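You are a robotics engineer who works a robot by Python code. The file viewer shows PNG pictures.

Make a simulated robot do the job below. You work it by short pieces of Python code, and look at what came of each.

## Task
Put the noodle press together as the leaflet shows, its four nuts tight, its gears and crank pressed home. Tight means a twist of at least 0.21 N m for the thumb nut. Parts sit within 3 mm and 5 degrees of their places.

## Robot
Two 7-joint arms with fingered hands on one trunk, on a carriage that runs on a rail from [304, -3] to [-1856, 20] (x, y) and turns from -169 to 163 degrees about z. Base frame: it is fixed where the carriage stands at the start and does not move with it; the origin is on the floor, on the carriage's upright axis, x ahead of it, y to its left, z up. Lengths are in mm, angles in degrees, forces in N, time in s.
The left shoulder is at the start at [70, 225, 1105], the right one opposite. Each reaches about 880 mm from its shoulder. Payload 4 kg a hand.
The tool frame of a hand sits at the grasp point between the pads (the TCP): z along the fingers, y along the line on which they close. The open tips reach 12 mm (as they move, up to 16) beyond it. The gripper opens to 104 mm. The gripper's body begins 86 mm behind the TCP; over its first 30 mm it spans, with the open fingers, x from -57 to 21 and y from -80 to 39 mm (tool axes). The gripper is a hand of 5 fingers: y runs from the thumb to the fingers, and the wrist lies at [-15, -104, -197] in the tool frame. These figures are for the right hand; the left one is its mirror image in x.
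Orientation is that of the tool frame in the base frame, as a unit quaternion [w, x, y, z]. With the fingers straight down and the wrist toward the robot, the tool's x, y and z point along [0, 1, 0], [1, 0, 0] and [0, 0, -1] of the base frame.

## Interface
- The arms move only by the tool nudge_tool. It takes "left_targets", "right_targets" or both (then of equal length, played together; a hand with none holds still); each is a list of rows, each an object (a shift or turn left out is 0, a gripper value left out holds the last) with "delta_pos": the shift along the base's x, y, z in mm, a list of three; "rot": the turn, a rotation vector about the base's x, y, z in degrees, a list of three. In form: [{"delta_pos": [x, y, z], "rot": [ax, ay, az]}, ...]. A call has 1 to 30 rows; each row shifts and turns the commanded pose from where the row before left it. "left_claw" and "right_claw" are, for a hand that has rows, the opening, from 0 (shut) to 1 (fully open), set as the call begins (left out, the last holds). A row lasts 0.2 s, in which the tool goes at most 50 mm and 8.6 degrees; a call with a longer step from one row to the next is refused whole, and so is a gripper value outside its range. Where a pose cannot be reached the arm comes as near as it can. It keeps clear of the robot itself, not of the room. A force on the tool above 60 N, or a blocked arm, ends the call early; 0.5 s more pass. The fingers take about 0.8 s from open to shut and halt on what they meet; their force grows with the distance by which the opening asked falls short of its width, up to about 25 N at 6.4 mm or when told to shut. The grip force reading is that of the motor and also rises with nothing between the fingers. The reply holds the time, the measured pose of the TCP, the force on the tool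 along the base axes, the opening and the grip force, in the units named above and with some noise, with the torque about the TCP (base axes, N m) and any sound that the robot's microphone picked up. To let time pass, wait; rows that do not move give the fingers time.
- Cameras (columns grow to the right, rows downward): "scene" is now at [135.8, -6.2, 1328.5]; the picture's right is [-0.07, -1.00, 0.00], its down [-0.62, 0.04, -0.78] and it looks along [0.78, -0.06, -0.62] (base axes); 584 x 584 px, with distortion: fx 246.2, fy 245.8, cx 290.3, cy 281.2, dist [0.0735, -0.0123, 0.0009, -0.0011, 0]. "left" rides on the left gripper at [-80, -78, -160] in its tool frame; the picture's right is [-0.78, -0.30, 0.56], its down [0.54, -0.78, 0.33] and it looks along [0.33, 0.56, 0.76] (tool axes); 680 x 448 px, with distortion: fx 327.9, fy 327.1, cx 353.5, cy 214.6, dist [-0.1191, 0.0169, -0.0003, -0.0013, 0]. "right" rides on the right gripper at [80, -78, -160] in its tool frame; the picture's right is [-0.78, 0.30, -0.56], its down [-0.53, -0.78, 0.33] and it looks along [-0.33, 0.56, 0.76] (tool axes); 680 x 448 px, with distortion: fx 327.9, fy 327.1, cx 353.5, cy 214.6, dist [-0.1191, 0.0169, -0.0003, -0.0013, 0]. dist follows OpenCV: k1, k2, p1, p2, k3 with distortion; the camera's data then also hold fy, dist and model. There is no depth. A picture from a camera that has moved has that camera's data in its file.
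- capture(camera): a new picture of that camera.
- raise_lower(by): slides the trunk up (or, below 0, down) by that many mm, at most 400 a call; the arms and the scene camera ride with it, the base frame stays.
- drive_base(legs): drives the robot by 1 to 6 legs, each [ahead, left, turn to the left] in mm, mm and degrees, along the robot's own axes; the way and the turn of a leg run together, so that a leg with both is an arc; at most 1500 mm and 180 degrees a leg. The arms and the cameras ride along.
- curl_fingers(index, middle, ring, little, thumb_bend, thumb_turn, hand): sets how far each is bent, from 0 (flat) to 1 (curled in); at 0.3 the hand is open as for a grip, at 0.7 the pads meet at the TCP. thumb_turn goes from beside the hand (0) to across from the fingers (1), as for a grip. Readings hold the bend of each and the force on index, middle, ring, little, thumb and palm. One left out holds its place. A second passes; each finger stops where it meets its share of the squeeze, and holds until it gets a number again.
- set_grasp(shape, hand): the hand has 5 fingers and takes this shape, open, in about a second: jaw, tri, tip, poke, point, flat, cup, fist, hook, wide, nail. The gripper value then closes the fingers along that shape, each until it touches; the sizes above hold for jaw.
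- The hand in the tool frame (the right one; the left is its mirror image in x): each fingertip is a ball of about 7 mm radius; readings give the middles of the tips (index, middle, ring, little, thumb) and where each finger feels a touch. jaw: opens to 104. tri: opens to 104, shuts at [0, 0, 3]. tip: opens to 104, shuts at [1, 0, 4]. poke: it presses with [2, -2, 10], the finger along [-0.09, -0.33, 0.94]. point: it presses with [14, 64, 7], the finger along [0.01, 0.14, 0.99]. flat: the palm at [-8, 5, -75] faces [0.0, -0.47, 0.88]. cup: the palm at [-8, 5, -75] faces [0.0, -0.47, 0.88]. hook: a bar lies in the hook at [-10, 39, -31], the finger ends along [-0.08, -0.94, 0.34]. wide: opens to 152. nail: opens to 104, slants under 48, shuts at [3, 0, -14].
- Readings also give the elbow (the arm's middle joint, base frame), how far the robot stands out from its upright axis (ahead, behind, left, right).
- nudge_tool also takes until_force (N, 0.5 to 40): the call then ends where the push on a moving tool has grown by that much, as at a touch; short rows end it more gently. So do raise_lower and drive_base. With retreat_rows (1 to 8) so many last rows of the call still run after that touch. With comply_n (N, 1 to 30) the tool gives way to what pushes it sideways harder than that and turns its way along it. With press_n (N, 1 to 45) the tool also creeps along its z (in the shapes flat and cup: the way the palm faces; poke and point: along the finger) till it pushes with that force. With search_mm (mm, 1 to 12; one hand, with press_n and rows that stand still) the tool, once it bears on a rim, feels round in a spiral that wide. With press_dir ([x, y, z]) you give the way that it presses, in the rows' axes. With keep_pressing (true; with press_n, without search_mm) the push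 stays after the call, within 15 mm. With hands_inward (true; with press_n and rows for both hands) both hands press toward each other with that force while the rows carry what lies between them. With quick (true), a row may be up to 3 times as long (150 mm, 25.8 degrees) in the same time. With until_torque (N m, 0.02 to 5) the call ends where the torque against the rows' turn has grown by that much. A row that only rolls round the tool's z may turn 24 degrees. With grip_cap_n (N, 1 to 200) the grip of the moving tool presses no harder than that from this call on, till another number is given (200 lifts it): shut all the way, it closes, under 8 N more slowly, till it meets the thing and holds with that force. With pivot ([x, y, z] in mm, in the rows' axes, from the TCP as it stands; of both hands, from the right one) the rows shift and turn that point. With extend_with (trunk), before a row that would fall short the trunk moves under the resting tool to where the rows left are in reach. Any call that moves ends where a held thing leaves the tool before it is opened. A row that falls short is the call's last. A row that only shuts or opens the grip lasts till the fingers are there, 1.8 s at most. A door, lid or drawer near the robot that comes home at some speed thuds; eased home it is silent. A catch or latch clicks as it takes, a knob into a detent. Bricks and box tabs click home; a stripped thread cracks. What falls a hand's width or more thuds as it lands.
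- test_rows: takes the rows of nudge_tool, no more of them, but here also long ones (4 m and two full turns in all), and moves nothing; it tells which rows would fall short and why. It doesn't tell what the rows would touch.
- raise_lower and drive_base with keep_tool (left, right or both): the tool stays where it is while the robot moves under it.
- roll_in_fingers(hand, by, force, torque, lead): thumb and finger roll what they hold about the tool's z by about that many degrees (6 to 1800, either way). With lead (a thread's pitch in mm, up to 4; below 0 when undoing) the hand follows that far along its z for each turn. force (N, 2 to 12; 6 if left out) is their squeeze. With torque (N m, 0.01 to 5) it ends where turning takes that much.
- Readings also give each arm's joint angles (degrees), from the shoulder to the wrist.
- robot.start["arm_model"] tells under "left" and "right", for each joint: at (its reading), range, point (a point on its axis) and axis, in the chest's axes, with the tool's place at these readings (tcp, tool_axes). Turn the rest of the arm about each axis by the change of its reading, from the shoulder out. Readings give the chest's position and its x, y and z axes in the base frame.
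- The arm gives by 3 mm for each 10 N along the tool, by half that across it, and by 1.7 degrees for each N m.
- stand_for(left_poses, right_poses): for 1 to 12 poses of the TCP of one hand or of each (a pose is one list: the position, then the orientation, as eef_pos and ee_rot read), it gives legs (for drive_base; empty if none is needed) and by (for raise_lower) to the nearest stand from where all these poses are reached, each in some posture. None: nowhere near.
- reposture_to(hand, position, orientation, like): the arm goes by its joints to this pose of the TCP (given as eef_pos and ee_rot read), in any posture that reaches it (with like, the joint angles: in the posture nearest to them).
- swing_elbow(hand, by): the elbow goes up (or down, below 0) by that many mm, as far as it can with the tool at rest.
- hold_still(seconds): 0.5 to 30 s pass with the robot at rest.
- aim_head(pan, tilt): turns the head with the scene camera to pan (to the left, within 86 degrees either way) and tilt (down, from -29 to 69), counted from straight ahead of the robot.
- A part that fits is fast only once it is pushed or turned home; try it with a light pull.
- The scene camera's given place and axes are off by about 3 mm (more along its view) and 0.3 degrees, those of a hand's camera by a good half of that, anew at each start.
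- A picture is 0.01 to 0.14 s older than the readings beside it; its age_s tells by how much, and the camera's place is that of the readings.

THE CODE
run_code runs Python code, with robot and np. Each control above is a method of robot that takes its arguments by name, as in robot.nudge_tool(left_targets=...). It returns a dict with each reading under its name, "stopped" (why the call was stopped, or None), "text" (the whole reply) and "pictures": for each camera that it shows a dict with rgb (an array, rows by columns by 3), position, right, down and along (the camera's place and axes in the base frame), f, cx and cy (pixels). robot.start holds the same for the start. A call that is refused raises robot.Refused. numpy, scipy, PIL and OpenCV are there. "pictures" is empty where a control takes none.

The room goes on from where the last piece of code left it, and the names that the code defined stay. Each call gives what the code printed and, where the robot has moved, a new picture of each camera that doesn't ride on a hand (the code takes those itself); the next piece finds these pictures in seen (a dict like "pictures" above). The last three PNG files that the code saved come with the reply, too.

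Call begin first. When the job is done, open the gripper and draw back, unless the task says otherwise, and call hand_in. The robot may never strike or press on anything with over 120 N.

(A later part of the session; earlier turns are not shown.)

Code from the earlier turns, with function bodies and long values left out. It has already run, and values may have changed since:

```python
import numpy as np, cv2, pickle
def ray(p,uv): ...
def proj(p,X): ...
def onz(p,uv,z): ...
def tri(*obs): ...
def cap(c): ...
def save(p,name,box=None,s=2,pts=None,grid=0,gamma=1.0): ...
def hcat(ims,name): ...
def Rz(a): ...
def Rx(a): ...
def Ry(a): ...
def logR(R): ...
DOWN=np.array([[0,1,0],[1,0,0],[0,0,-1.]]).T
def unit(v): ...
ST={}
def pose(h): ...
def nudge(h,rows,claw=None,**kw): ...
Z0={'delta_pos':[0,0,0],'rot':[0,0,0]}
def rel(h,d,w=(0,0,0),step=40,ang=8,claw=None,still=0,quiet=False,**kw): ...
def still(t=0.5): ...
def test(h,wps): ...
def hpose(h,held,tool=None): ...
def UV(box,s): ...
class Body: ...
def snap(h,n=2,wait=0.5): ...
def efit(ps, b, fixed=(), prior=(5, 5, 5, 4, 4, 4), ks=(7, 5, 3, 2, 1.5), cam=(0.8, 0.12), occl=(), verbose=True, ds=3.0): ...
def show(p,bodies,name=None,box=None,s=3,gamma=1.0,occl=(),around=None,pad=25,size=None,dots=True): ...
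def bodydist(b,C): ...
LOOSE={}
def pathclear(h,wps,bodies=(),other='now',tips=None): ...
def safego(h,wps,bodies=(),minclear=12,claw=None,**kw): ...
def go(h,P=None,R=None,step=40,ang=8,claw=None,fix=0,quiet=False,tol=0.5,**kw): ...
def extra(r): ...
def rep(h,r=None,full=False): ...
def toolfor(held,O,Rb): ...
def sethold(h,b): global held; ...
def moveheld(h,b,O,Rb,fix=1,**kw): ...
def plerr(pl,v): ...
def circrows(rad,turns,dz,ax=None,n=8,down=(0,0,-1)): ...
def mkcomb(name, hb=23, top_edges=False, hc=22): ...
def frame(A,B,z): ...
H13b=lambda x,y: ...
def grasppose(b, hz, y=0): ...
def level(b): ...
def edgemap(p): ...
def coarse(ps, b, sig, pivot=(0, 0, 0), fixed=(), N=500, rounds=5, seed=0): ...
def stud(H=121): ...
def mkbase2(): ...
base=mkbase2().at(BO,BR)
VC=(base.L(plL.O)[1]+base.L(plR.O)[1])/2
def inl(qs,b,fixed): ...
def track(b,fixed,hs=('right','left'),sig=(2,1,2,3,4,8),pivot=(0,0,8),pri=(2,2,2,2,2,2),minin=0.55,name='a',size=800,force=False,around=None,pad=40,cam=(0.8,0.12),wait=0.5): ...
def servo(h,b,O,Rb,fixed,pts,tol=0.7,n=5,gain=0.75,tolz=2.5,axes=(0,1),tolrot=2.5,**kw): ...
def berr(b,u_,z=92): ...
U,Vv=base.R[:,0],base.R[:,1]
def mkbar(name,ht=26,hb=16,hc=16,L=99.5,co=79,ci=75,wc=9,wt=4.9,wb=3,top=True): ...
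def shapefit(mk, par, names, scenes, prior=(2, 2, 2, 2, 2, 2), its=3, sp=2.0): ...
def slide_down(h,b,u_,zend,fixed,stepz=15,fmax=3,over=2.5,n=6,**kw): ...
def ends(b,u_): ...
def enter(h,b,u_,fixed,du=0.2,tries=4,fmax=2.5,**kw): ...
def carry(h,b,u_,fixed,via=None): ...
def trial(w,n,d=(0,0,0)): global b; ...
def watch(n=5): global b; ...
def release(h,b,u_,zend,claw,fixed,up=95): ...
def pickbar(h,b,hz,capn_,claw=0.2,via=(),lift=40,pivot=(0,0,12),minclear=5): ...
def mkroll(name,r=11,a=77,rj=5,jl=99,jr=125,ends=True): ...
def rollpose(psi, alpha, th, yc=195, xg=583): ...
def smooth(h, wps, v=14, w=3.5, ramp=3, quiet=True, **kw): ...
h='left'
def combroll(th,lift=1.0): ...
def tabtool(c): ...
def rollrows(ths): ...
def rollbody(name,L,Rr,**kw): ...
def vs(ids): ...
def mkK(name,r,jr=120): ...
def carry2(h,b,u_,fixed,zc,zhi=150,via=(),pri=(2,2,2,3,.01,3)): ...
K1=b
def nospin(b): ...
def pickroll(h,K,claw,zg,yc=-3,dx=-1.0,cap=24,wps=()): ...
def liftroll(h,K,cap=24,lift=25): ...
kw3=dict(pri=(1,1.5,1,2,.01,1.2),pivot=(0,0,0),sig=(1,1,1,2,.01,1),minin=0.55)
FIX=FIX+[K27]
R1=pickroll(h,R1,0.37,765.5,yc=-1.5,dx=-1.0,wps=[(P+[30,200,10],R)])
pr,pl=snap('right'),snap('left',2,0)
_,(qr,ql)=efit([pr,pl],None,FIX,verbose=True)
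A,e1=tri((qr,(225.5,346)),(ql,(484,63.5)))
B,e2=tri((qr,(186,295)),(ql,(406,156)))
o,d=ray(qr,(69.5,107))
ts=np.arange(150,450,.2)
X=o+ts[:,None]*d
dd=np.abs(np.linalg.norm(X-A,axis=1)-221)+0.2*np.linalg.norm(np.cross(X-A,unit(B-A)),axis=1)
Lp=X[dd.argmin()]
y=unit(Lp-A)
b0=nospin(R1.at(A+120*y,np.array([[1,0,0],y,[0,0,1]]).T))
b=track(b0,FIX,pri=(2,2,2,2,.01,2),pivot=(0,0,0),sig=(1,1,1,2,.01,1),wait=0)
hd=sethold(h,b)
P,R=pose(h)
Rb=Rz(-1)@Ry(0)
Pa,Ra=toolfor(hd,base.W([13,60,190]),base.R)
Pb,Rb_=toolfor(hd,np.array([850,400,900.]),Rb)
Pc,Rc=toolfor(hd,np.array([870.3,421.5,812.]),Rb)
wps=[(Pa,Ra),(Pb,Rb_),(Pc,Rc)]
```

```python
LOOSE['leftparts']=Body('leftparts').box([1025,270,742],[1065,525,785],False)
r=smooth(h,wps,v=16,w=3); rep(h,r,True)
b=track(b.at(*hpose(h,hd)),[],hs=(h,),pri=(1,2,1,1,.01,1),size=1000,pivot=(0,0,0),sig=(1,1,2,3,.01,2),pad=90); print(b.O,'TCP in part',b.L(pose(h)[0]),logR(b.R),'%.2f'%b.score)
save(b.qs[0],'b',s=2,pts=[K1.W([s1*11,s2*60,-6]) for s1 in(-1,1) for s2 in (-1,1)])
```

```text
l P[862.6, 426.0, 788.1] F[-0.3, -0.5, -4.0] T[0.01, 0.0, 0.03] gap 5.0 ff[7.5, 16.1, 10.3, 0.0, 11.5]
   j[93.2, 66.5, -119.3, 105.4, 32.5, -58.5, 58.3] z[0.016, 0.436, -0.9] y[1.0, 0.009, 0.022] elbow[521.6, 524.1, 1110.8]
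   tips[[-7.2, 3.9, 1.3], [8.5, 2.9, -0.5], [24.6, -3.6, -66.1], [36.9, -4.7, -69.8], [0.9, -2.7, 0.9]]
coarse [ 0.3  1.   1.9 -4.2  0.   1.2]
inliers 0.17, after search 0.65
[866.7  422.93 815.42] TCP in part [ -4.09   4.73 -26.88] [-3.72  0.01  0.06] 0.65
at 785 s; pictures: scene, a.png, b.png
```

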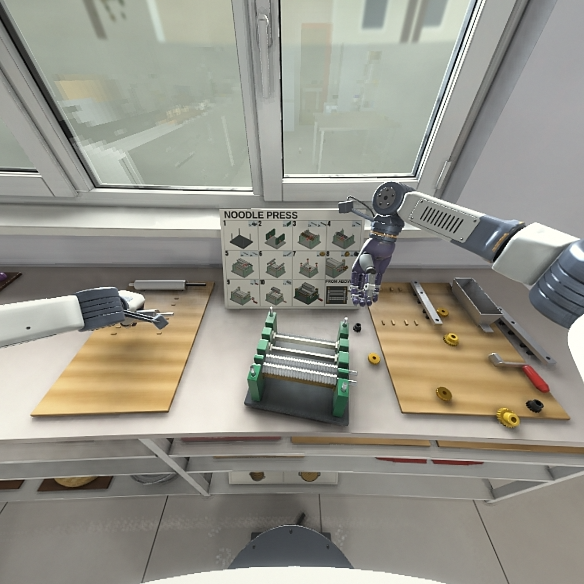

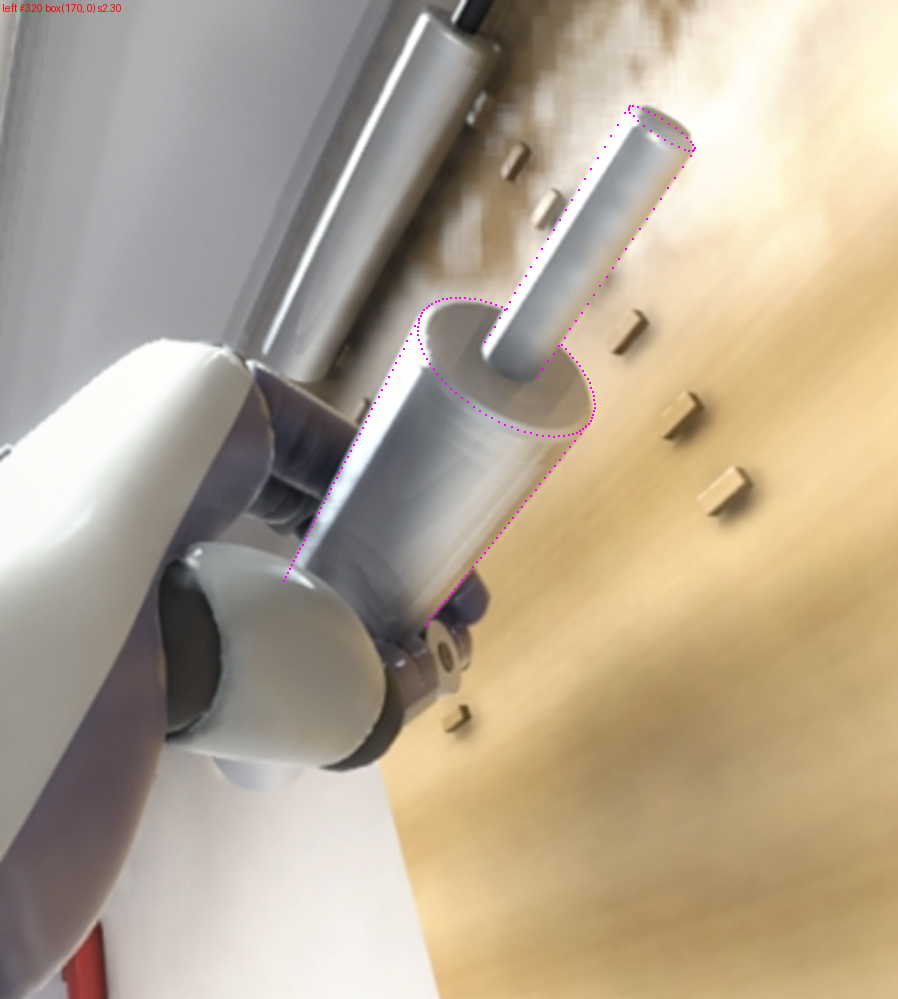

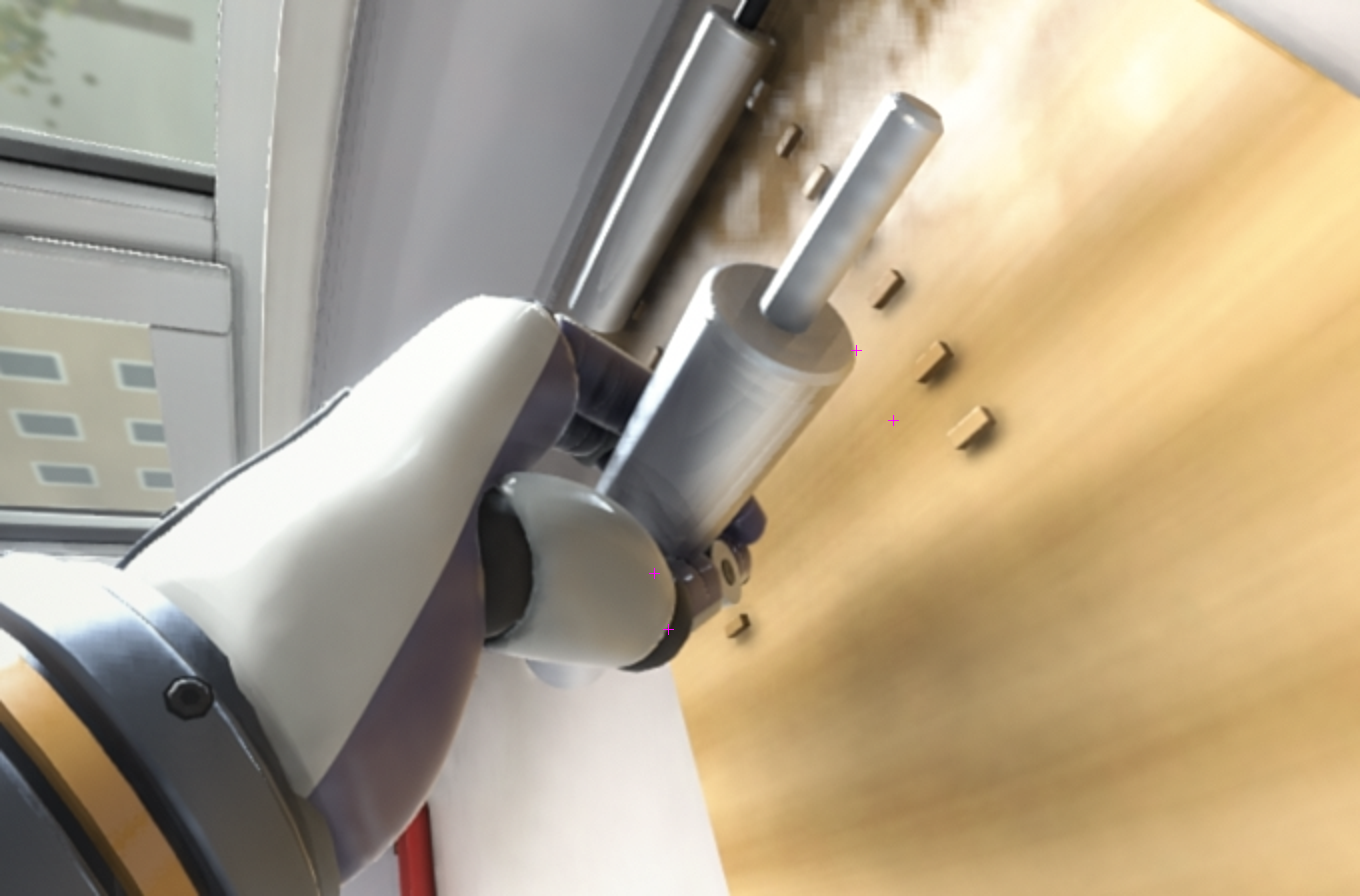

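```python
q=b.qs[0]
for uv in [(970,428),(932,362),(885,289),(738,626),(818,183),(788,140)]: print(onz(q,np.array(uv)/2,754))
```

```text
[858.53 359.24 754.  ]
[880.46 358.48 754.  ]
[909.9  358.56 754.  ]
[859.06 477.12 754.  ]
[963.7  357.66 754.  ]
[992.55 357.89 754.  ]
at 785 s; pictures: none, as the robot has not moved
```

```python
hd=sethold(h,b); P,R=toolfor(hd,np.array([869.8,419,800.]),Rz(-0.5))
go(h,P,R,step=4,ang=1.5,fix=1,until_force=4)
r=rel(h,[0,0,-16],step=1.5,until_force=3)
rel(h,[0,0,1.5],step=1.5,quiet=True)
b=track(b.at(*hpose(h,hd)),[],hs=(h,),pri=(1,2,1,1,.01,1),size=700,name='b',pivot=(0,0,0),sig=(1,1,2,3,.01,2),pad=90); print(b.O,'TCP in part',b.L(pose(h)[0]),logR(b.R),'%.2f'%b.score)
ims=[]
for c in (0.10,0.17,0.24,0.31,0.38):
    r=nudge(h,[Z0]*2,claw=c); rep(h,r); ims.append(save(cap('left'),'tmp',box=(200,0,600,400),s=.9))
hcat(ims,'a')
```

```text
l P[865.2, 424.2, 773.0] F[0.6, -0.9, -4.3] T[0.0, 0.0, -0.01] gap 5.0 ff[7.8, 15.8, 10.2, 0.0, 11.5]
l P[863.3, 422.9, 763.7] F[0.0, -0.1, -1.4] T[0.03, -0.01, 0.03] gap 4.9 ff[16.3, 14.8, 10.5, 0.0, 12.3]
   STOP=stopped in row 8 (left hand) by asked force :: 
[868.76 417.23 791.48] TCP in part [ -3.15   4.72 -26.6 ] [ 0.11  0.24 -0.  ] 0.59
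l P[865.8, 423.7, 765.0] F[0.9, 0.3, -3.9] T[0.05, 0.01, 0.03] gap 10.5 ff[1.4, 2.6, 0.1, 0.0, 2.0]
l P[865.8, 422.2, 765.7] F[1.8, -0.6, 0.9] T[0.01, -0.14, 0.01] gap 21.8 ff[12.8, 9.2, 0.0, 0.0, 17.0]
l P[864.4, 422.8, 765.2] F[-1.2, -0.4, 0.6] T[0.01, -0.08, 0.01] gap 25.1 ff[6.9, 0.6, 0.1, 0.0, 2.4]
l P[864.6, 422.9, 765.3] F[-0.2, 0.3, 3.6] T[-0.01, -0.03, -0.01] gap 33.1 ff[2.5, 0.1, 0.0, 0.1, 0.0]
l P[864.7, 422.7, 765.2] F[-0.3, -1.4, 2.4] T[-0.03, -0.07, -0.04] gap 37.7 ff[2.3, 0.0, 0.0, 0.0, 0.1]
at 796 s; pictures: scene, b.png, tmp.png, a.png
```

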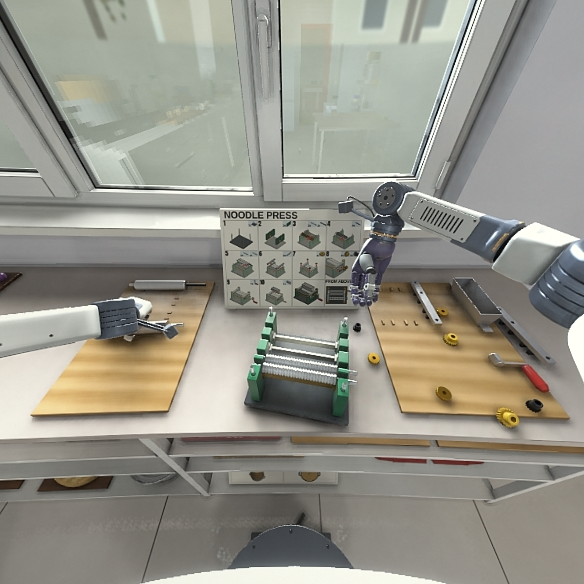

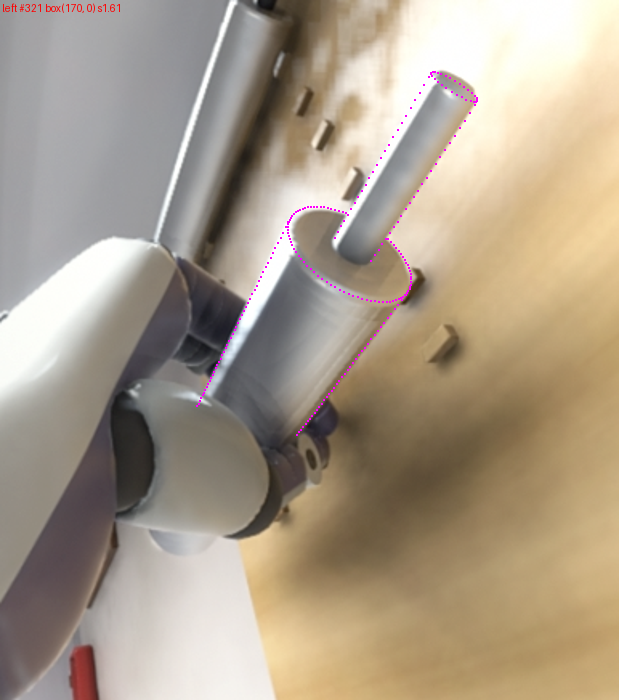

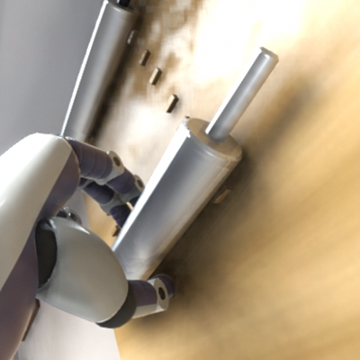

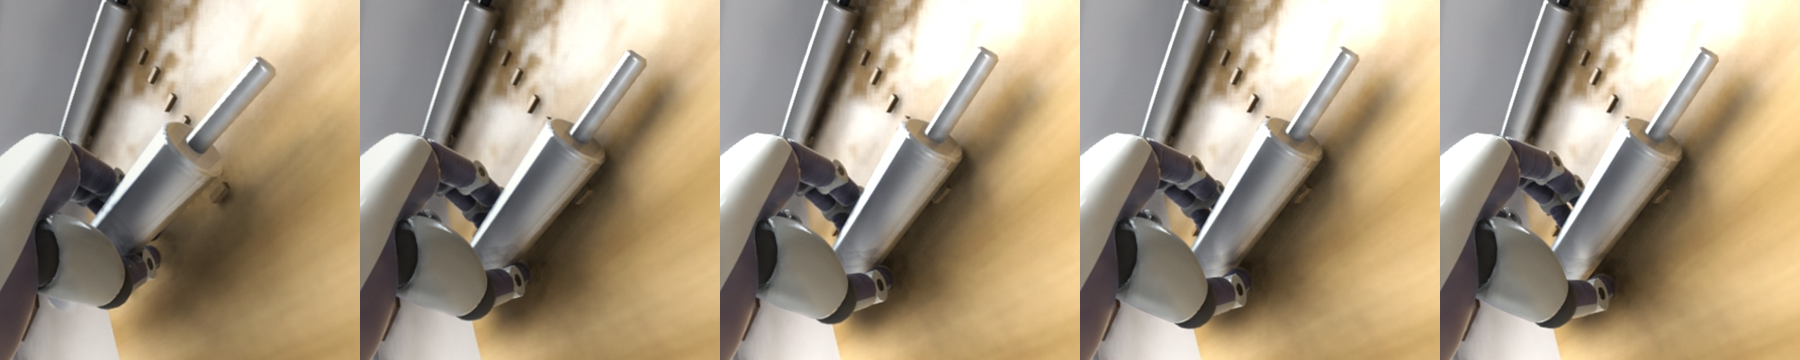

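```python
r=nudge(h,[Z0]*2,claw=0.5)
r=rel(h,[2,0,45],step=5,until_force=5)
R1=R1.at([869.6,416,768.5],Rz(-0.5))
go(h,R1.W([0,-2,42]),R1.R@DOWN,step=10,ang=4,claw=0.42,quiet=True)
b=track(R1,[],hs=(h,),pri=(2,5,1,.1,.01,1),name='b',size=900,force=True,sig=(1,6,1,.1,.01,1),pivot=(0,0,0)); print(b.O,logR(b.R),'%.2f'%b.score,b.L(pose(h)[0]))
```

```text
l P[868.1, 422.9, 810.8] F[-0.4, -0.8, 0.1] T[0.02, -0.03, -0.02] gap 51.8 ff[0.0, 0.1, 0.0, 0.0, 0.0]
coarse [ 0.3 -1.1 -2.2  0.2 -0.   3.5]
inliers 0.39, after search 0.93
[867.61 415.84 766.41] [ 0.17 -0.02  4.44] 0.93 [ 3.55 -0.8  42.69]
at 803 s; pictures: scene, b.png
```

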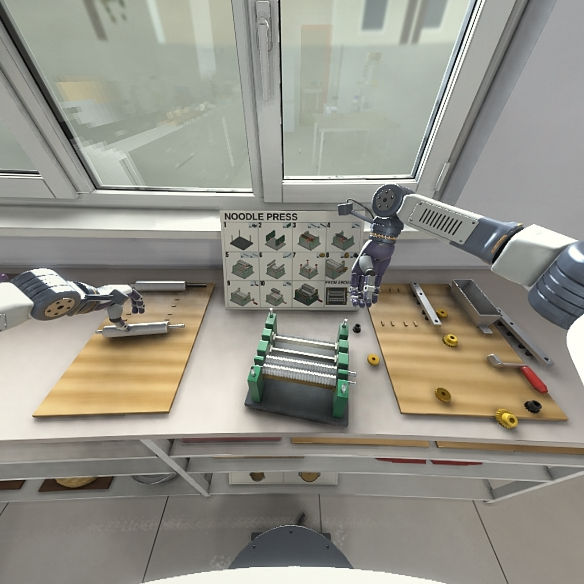

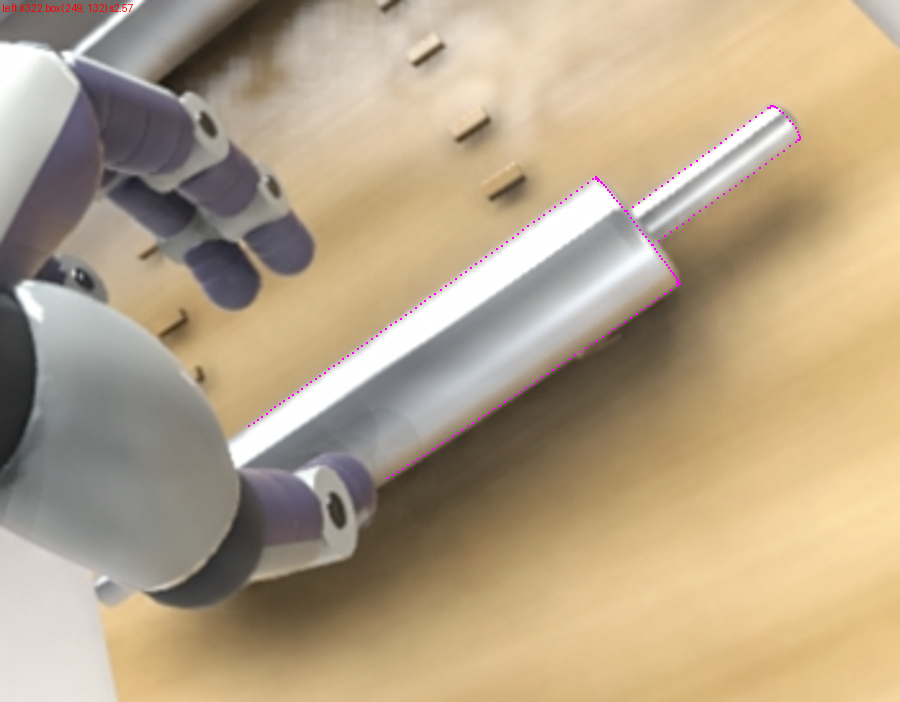

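```python
p1=b.qs[0]; P,R=pose(h)
go(h,P+[-50,40,15],Rz(70)@DOWN,quiet=True)
p2=snap(h)
b2,qs=efit([p1,p2],b,[],prior=(3,3,3,2,.01,2),cam=(0.5,0.05)); print(b2.O,logR(b2.R))
hcat([show(q,[b2],size=800,pad=40) for q in qs],'a')
```

```text
efit d [-2.65  0.19  2.29  0.67 -0.    0.8 ] sd [0.42 0.4  0.66 0.38 0.01 0.1 ] inl 273/327 fixed 0/0 cam [[0.5, 0.7, -0.3, -0.0, 0.0, -0.0], [0.4, -0.8, -0.3, 0.0, 0.0, -0.0]]
[864.95 415.82 768.7 ] [0.84 0.01 5.25]
at 806 s; pictures: scene, a.png
```

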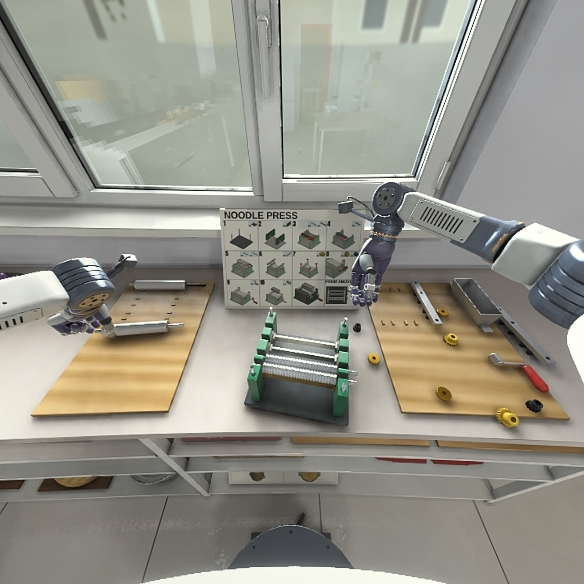

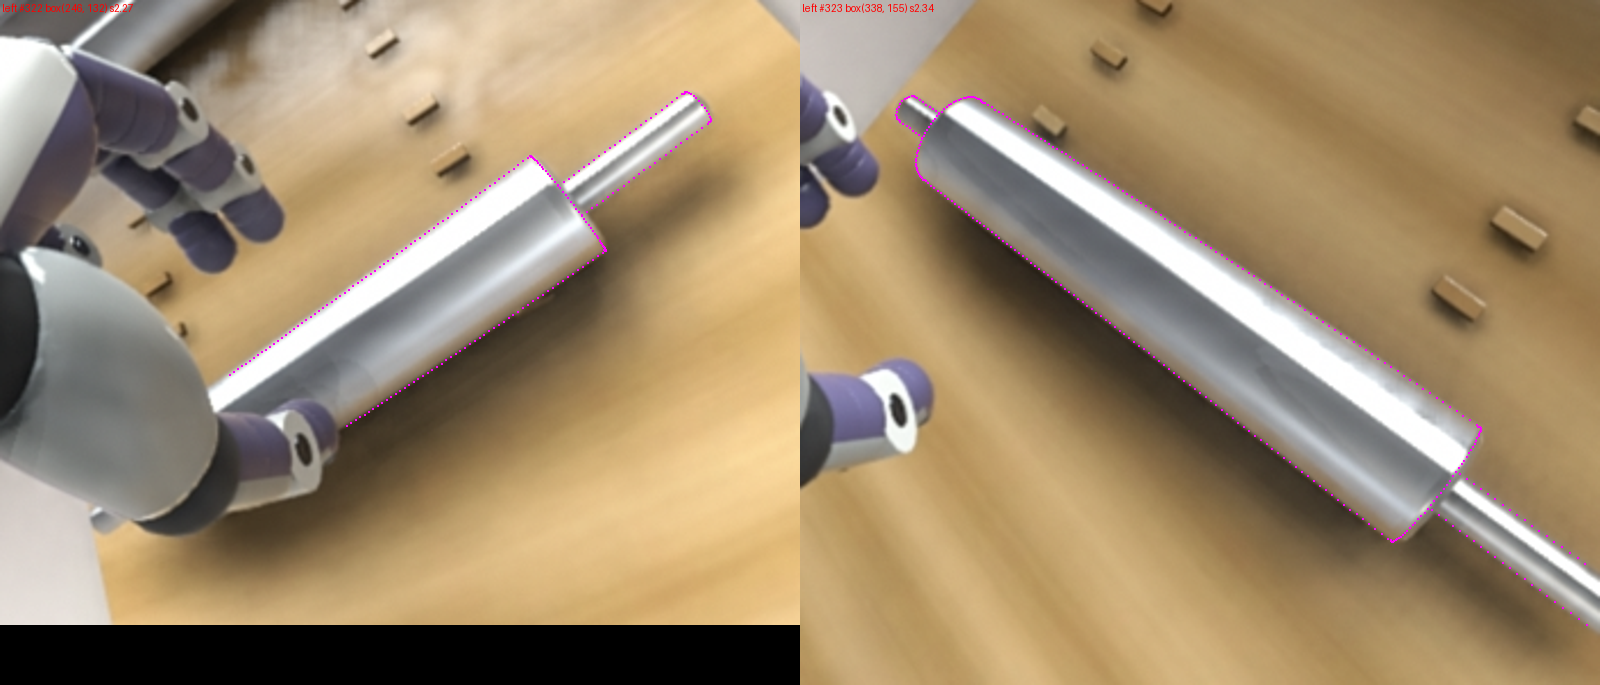

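```python
R1=nospin(b2); Pg,Rg=R1.W([0,-1.8,0.8]),R1.R@DOWN
go(h,Pg+[0,0,40],Rg,quiet=True,step=20); go(h,Pg+[0,0,10],Rg,step=6,quiet=True,until_force=4)
go(h,Pg,Rg,step=2.5,until_force=4,fix=1,tol=0.6); print(R1.L(pose(h)[0]))
b=liftroll(h,R1,cap=20,lift=15)
for i in range(2):
    still(2.5); b=track(b,[],hs=(h,),pri=(.5,1,1,1,.01,1),name=None,wait=0); print('TCP in part',b.L(pose(h)[0]),logR(b.R),'%.2f'%b.score,ST['left_finger_gap'],ST['left_touch'])
```

```text
l P[864.8, 415.1, 769.8] F[0.0, -0.2, 0.9] T[-0.02, -0.02, -0.01] gap 41.9 ff[0.0, 0.0, 0.0, 0.1, 0.0]
[-0.21 -0.69  1.11]
l P[865.7, 415.8, 769.3] F[-0.1, -0.1, 0.1] T[-0.05, -0.02, -0.01] gap 24.6 ff[10.0, 8.0, 0.1, 0.1, 17.8]
   j[83.2, 72.7, -106.4, 99.0, 52.3, -40.2, 52.2] z[-0.001, 0.017, -1.0] y[0.996, 0.086, 0.001] elbow[492.3, 539.1, 1090.2]
   tips[[-7.6, 19.5, 4.7], [8.9, 20.4, 2.9], [25.0, -7.3, -61.7], [36.1, -8.7, -66.7], [0.0, -21.5, 2.8]]
l P[865.9, 415.6, 784.7] F[-0.8, -0.1, -3.0] T[-0.01, 0.0, -0.01] gap 24.4 ff[9.9, 8.3, 0.0, 0.0, 18.0]
TCP in part [ 0.71 -1.04  1.31] [1.51 0.15 5.21] 0.56
coarse [ 1.8 -1.  -3.1  1.6  6.4 -0.5]
inliers 0.53, after search 0.83
TCP in part [-0.89 -0.97  3.62] [2.54 6.59 4.24] 0.83 24.4 [[-8.5, 15.2, 4.3], [9.1, 15.7, 1.3], None, None, [1.4, -16.3, 1.8]]
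TCP in part [-0.92 -0.64  3.68] [1.66 6.54 4.87] 0.81 23.9 [[-8.0, 15.7, 4.0], [9.1, 16.4, 3.1], None, None, [0.4, -16.1, 2.0]]
at 820 s; pictures: scene, a.png
```

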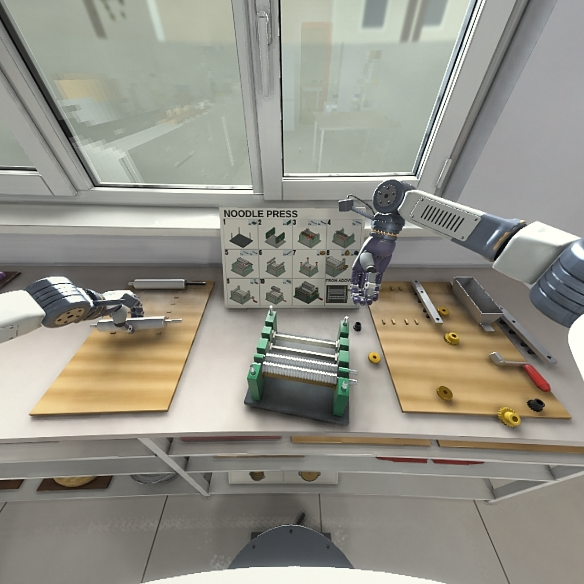

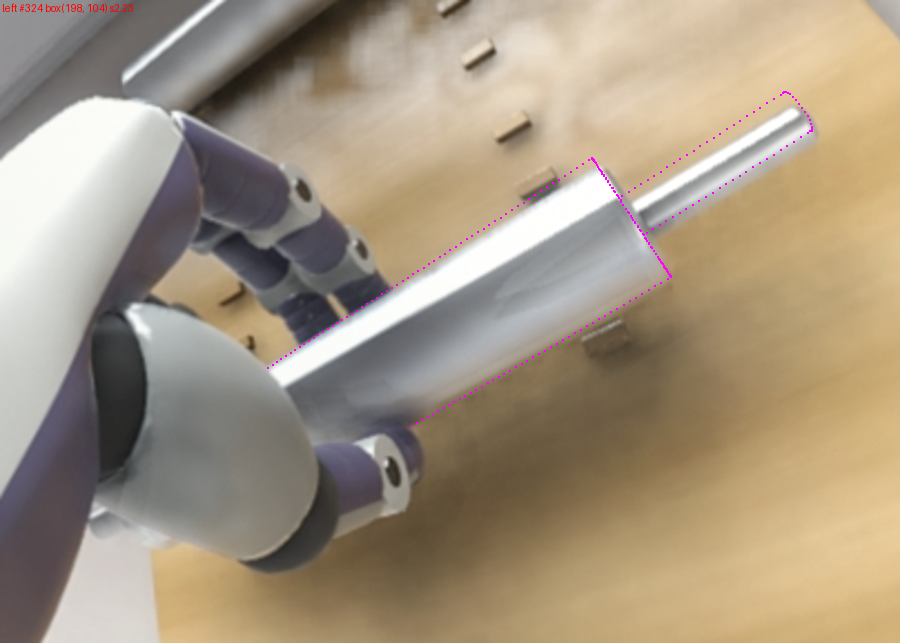

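```python
pa=b.qs[0]; still(4); pb=snap(h,2,0)
def flow(pa,pb,X,r=14):
    uv=proj(pa,X).round().astype(int); g=lambda p:cv2.GaussianBlur(p['rgb'].astype(np.float32).mean(2),(0,0),0.8)
    A,B=g(pa),g(pb); t=A[uv[1]-r:uv[1]+r,uv[0]-r:uv[0]+r]; s_=B[uv[1]-r-8:uv[1]+r+8,uv[0]-r-8:uv[0]+r+8]
    t=cv2.resize(t,None,fx=5,fy=5,interpolation=cv2.INTER_CUBIC); s_=cv2.resize(s_,None,fx=5,fy=5,interpolation=cv2.INTER_CUBIC)
    m=cv2.matchTemplate(s_,t,cv2.TM_CCOEFF_NORMED); j,i=np.unravel_index(m.argmax(),m.shape); return np.array([i,j])/5-8
for X in ([0,-118,0],[0,-78,0],[0,98,0]): print(X,flow(pa,pb,b.W(X),14 if X[1]<0 else 7), 'px per mm down',proj(pa,b.W(X)-[0,0,1])-proj(pa,b.W(X)))
b=track(nospin(b),[],hs=(h,),pri=(.5,1,1,1,.01,1),wait=0); print('TCP in part',b.L(pose(h)[0]),logR(b.R),'%.2f'%b.score,ST['left_finger_gap'],ST['left_touch'])
```

```text
[0, -118, 0] [1.6 1. ] px per mm down [0.19 0.93]
[0, -78, 0] [-1.   1.8] px per mm down [0.51 0.68]
[0, 98, 0] [-0.4 -0.6] px per mm down [1.15 0.07]
TCP in part [-0.43 -1.63  3.63] [1.88 0.09 4.35] 0.80 25.1 [[-7.8, 14.7, 2.4], [9.4, 15.5, 3.7], None, None, [0.7, -16.7, 2.1]]
at 824 s; pictures: scene, a.png
```

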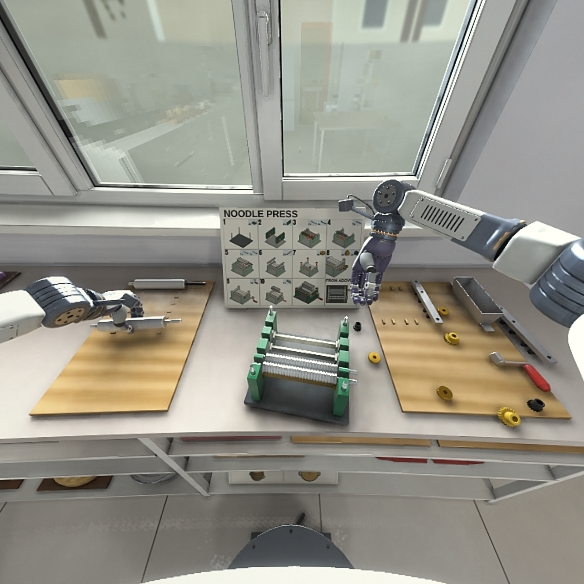

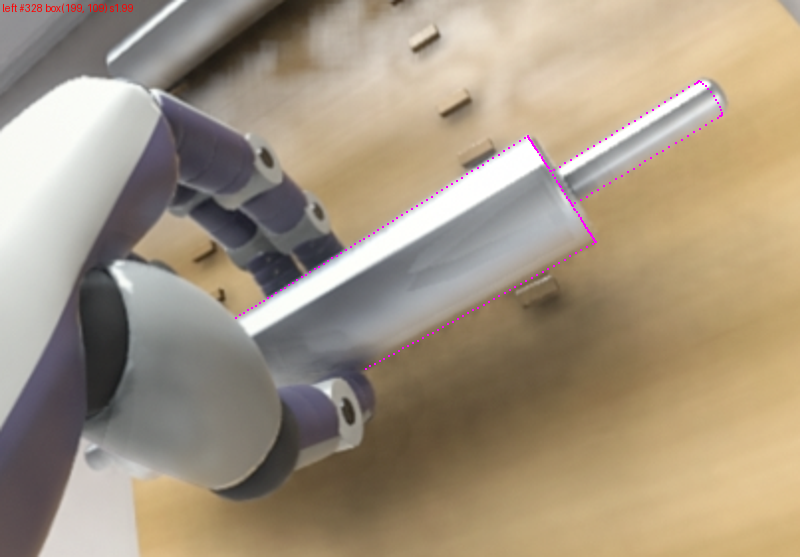

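```python
hd=sethold(h,b); P,R=toolfor(hd,np.array([869.8,416,776.]),Rz(-0.3))
go(h,P,R,step=3,ang=1.5,quiet=True,until_force=4)
r=rel(h,[0,0,-12],step=1.5,until_force=3.5)
r=nudge(h,[Z0]*2,claw=0.36); P,R=pose(h)
b=track(R1.at([869.8,416.5,767.8],Rz(-0.3)),[],hs=(h,),pri=(1,3,.4,.1,.01,1),name='b',size=900,pivot=(0,0,0),sig=(1,3,.5,.1,.01,1)); print(b.O,logR(b.R),'%.2f'%b.score,b.L(pose(h)[0]))
R1=level(b); Pg=R1.W([0,-2.5,-1.6])
go(h,Pg,R1.R@DOWN,step=1.5,ang=1,until_force=4,fix=1,tol=0.5); print(R1.L(pose(h)[0]))
b=liftroll(h,R1,cap=22,lift=15); print(ST['left_touch'])
pa=b.qs[0]; still(3); pb=snap(h,2,0)
for X in ([0,-118,0],[0,-78,0],[0,98,0]): print(X,flow(pa,pb,b.W(X),14 if X[1]<0 else 7))
print(ST['left_touch'])
```

```text
l P[869.5, 415.7, 769.6] F[0.7, -0.9, -3.4] T[0.0, 0.0, 0.0] gap 24.0 ff[9.8, 8.5, 0.0, 0.0, 17.3]
[870.54 415.26 767.94] [ 0.   -0.   -0.84] 0.94 [-3.12 -1.31 -1.64]
l P[868.5, 411.8, 768.2] F[-0.3, -0.2, -0.3] T[-0.03, 0.02, -0.04] gap 38.9 ff[0.1, 0.1, 0.1, 0.0, 0.1]
[-1.99 -3.49  0.26]
l P[868.7, 412.9, 767.4] F[0.3, -0.9, -0.8] T[0.02, -0.04, -0.02] gap 25.5 ff[9.1, 10.1, 0.0, 0.1, 19.6]
   j[82.8, 72.6, -105.9, 96.1, 60.9, -35.8, 40.1] z[-0.004, -0.007, -1.0] y[1.0, -0.016, -0.004] elbow[490.1, 539.9, 1088.3]
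   tips[[-7.4, 21.2, 4.5], [8.6, 22.1, 4.0], [24.5, -5.2, -64.3], [36.4, -5.6, -70.0], [0.2, -17.9, 2.7]]
l P[868.5, 411.9, 783.4] F[0.4, -0.3, -3.1] T[0.01, 0.02, -0.01] gap 23.5 ff[9.6, 10.6, 0.0, 0.0, 18.8]
TCP in part [-3.13 -2.88 -4.86] [-1.15  0.01 -2.1 ] 0.65
[[-9.3, 16.0, 1.7], [8.1, 16.6, 2.8], None, None, [0.8, -12.4, -0.4]]
[0, -118, 0] [-2.  -3.4]
[0, -78, 0] [-0.2 -3. ]
[0, 98, 0] [-2.4  8. ]
[[-8.8, 16.4, 1.2], [9.2, 16.2, 2.6], None, None, [0.6, -11.8, -0.2]]
at 839 s; pictures: scene, b.png, a.png
```

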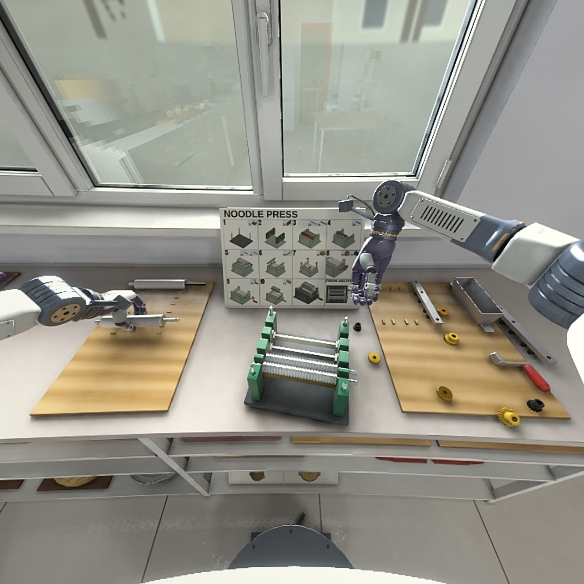

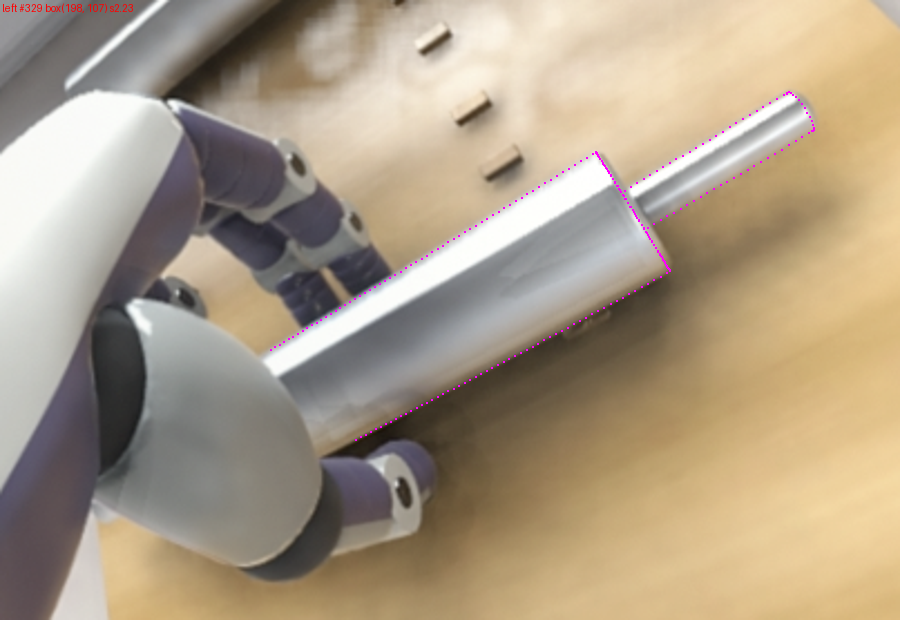

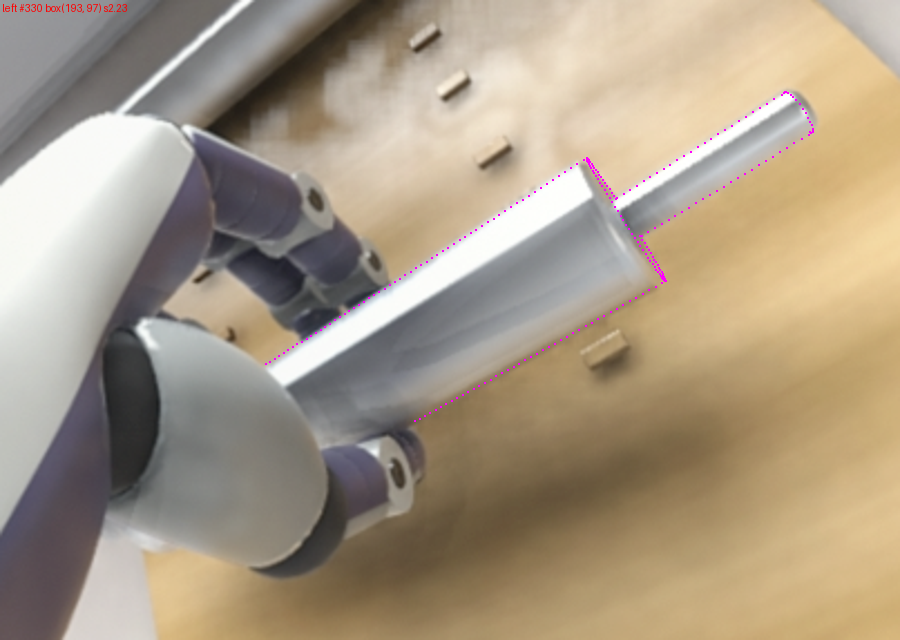

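```python
r=nudge(h,[Z0]*2,claw=0.19); rep(h,r); print(ST['left_touch'])
for i in range(3):
    pa=snap(h,2,0); still(2); pb=snap(h,2,0)
    b=track(b,[],hs=(h,),pri=(1,1,2,2,.01,1),wait=0,pivot=(0,0,0),sig=(1,1,2,2,.01,1)); print('TCP in part',b.L(pose(h)[0]),logR(b.R),'%.2f'%b.score,ST['left_finger_gap'],ST['left_finger forces'],ST['left_touch'],flow(pa,pb,b.W([0,-118,0])))
```

```text
l P[868.7, 411.9, 783.3] F[0.3, -0.3, -5.0] T[0.0, -0.02, -0.02] gap 23.4 ff[5.3, 6.5, 0.0, 0.1, 10.9]
[[-9.2, 14.3, 2.0], [9.0, 14.9, 1.8], None, None, [0.1, -13.5, -1.3]]
TCP in part [-2.41 -2.63 -4.19] [-4.27  0.07 -1.72] 0.84 22.9 [5.1, 6.7, 0.0, 0.0, 11.1, 0.0] [[-9.0, 15.1, 1.7], [8.8, 14.6, 1.7], None, None, [-0.3, -13.4, -0.8]] [2.2 3. ]
TCP in part [-2.17 -2.52 -4.32] [-4.61  0.07 -1.82] 0.86 22.9 [5.2, 6.7, 0.0, 0.0, 11.0, 0.0] [[-9.1, 14.5, 1.6], [10.0, 15.1, 1.4], None, None, [0.1, -13.2, -1.2]] [0. 0.]
TCP in part [-1.94 -2.84 -4.7 ] [-4.48  0.04 -2.6 ] 0.87 22.9 [4.9, 7.0, 0.0, 0.1, 11.1, 0.0] [[-9.6, 15.0, 2.5], [9.6, 14.8, 2.0], None, None, [1.2, -13.1, -1.5]] [2.  3.2]
at 846 s; pictures: scene, a.png
```

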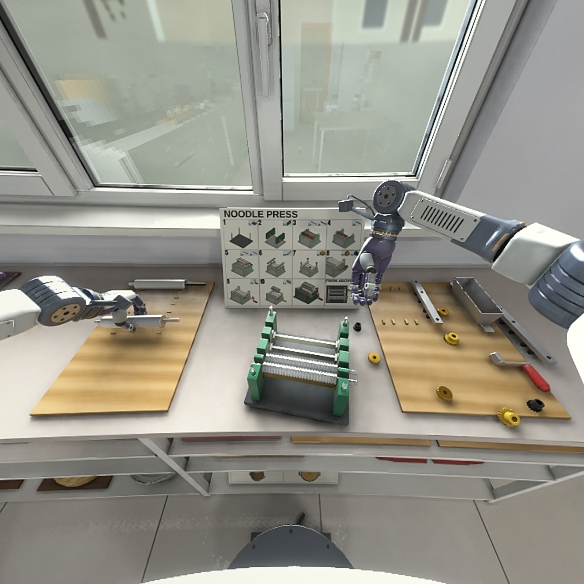

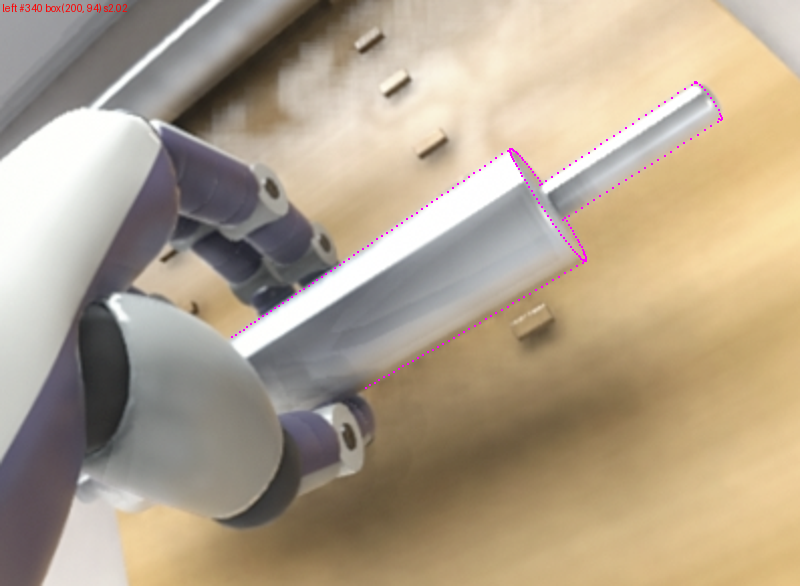

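```python
def carry3(h,b,u_,fixed,zc,zhi=152,via=()):
    b=nospin(b); hd=sethold(h,b); Pt,Rt=toolfor(hd,base.W([u_,VC,zc]),base.R); Ph=Pt+[0,0,zhi-zc]
    wps=list(via)+[(Ph+Vv*260,Rt),(Ph,Rt)]
    c,e=pathclear(h,wps+[(Pt,Rt)],fixed); assert c>-5
    r=smooth(h,wps,v=15,w=3); rep(h,r); print(ST[h+'_touch'])
    b=track(b.at(*hpose(h,hd)),fixed,**kw3); berr(b,u_,69.5); print('TCP in part',b.L(pose(h)[0]))
    if b.score<0.55: return b
    b=nospin(b); hd=sethold(h,b); Pt,Rt=toolfor(hd,base.W([u_,VC+.3,zc]),base.R); r=smooth(h,[(Pt,Rt)],v=8,w=2)
    b=track(b.at(*hpose(h,hd)),fixed,**kw3); berr(b,u_,69.5); print('TCP in part',b.L(pose(h)[0])); return b
b=carry3(h,b,13,FIX,117,via=[(pose(h)[0]+[-10,0,45],pose(h)[1])])
```

```text
path {'room': 51.3, 'plate': 42.1, 'base': 36.4, 'cutter2': 26.8, 'cutter': 39.8, 'scraper': 47.4, 'comb': 47.4} ikerr 0.0 q [  92.   16. -100.  119.   51.  -88.   96.]
l P[752.0, -36.0, 906.8] F[0.6, -0.2, -3.5] T[-0.01, -0.01, -0.01] gap 22.9 ff[5.0, 6.2, 0.1, 0.0, 10.2]
[[-8.7, 14.9, 2.1], [9.0, 14.4, 1.6], None, None, [0.2, -12.3, -0.7]]
ends [[0.5, -0.3, 83.3], [-1.1, -0.4, 81.8]] rot [-0.5 -0.3  0.5] inl 0.61
TCP in part [-2.82 -2.81 -3.88]
ends [[-0.2, 1.1, 48.6], [-0.9, 1.1, 47.5]] rot [-0.3  0.1  0.2] inl 0.59
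TCP in part [-2.89 -3.04 -4.98]
at 859 s; pictures: scene, a.png
```

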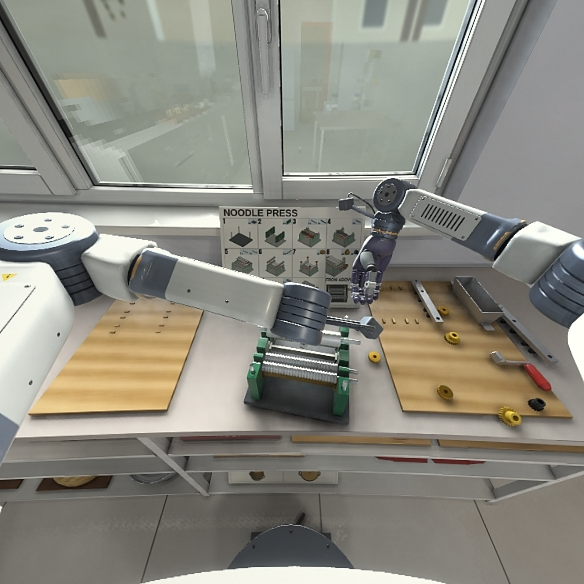

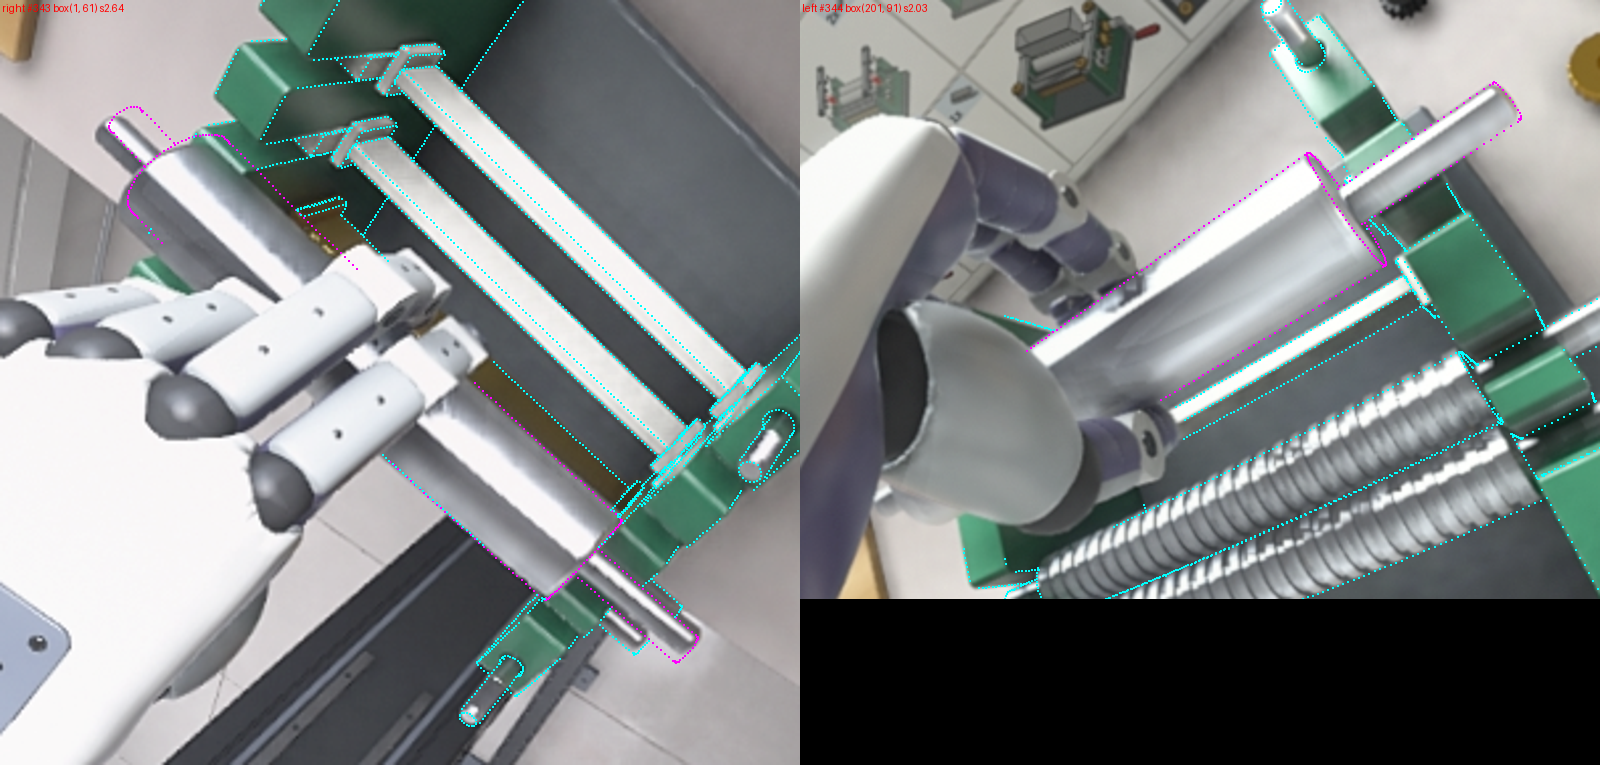

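```python
b0=b.at(b.O+[0,0,2],b.R@Rx(1.5))
b=track(b0,FIX,force=True,wait=0,pri=(1,1.5,1.5,2,.01,1.5),pivot=(0,0,0),sig=(1.5,1,1.5,1.5,.01,1.5)); berr(b,13,69.5); print('TCP in part',b.L(pose(h)[0]))
```

```text
coarse [-0.8  0.3 -0.1 -0.2 -0.   1.1]
inliers 0.78, after search 0.79
ends [[0.5, 1.7, 47.5], [-3.4, 1.6, 51.2]] rot [1.2 0.1 1.3] inl 0.79
TCP in part [-2.06 -3.72 -6.18]
at 859 s; pictures: a.png
```

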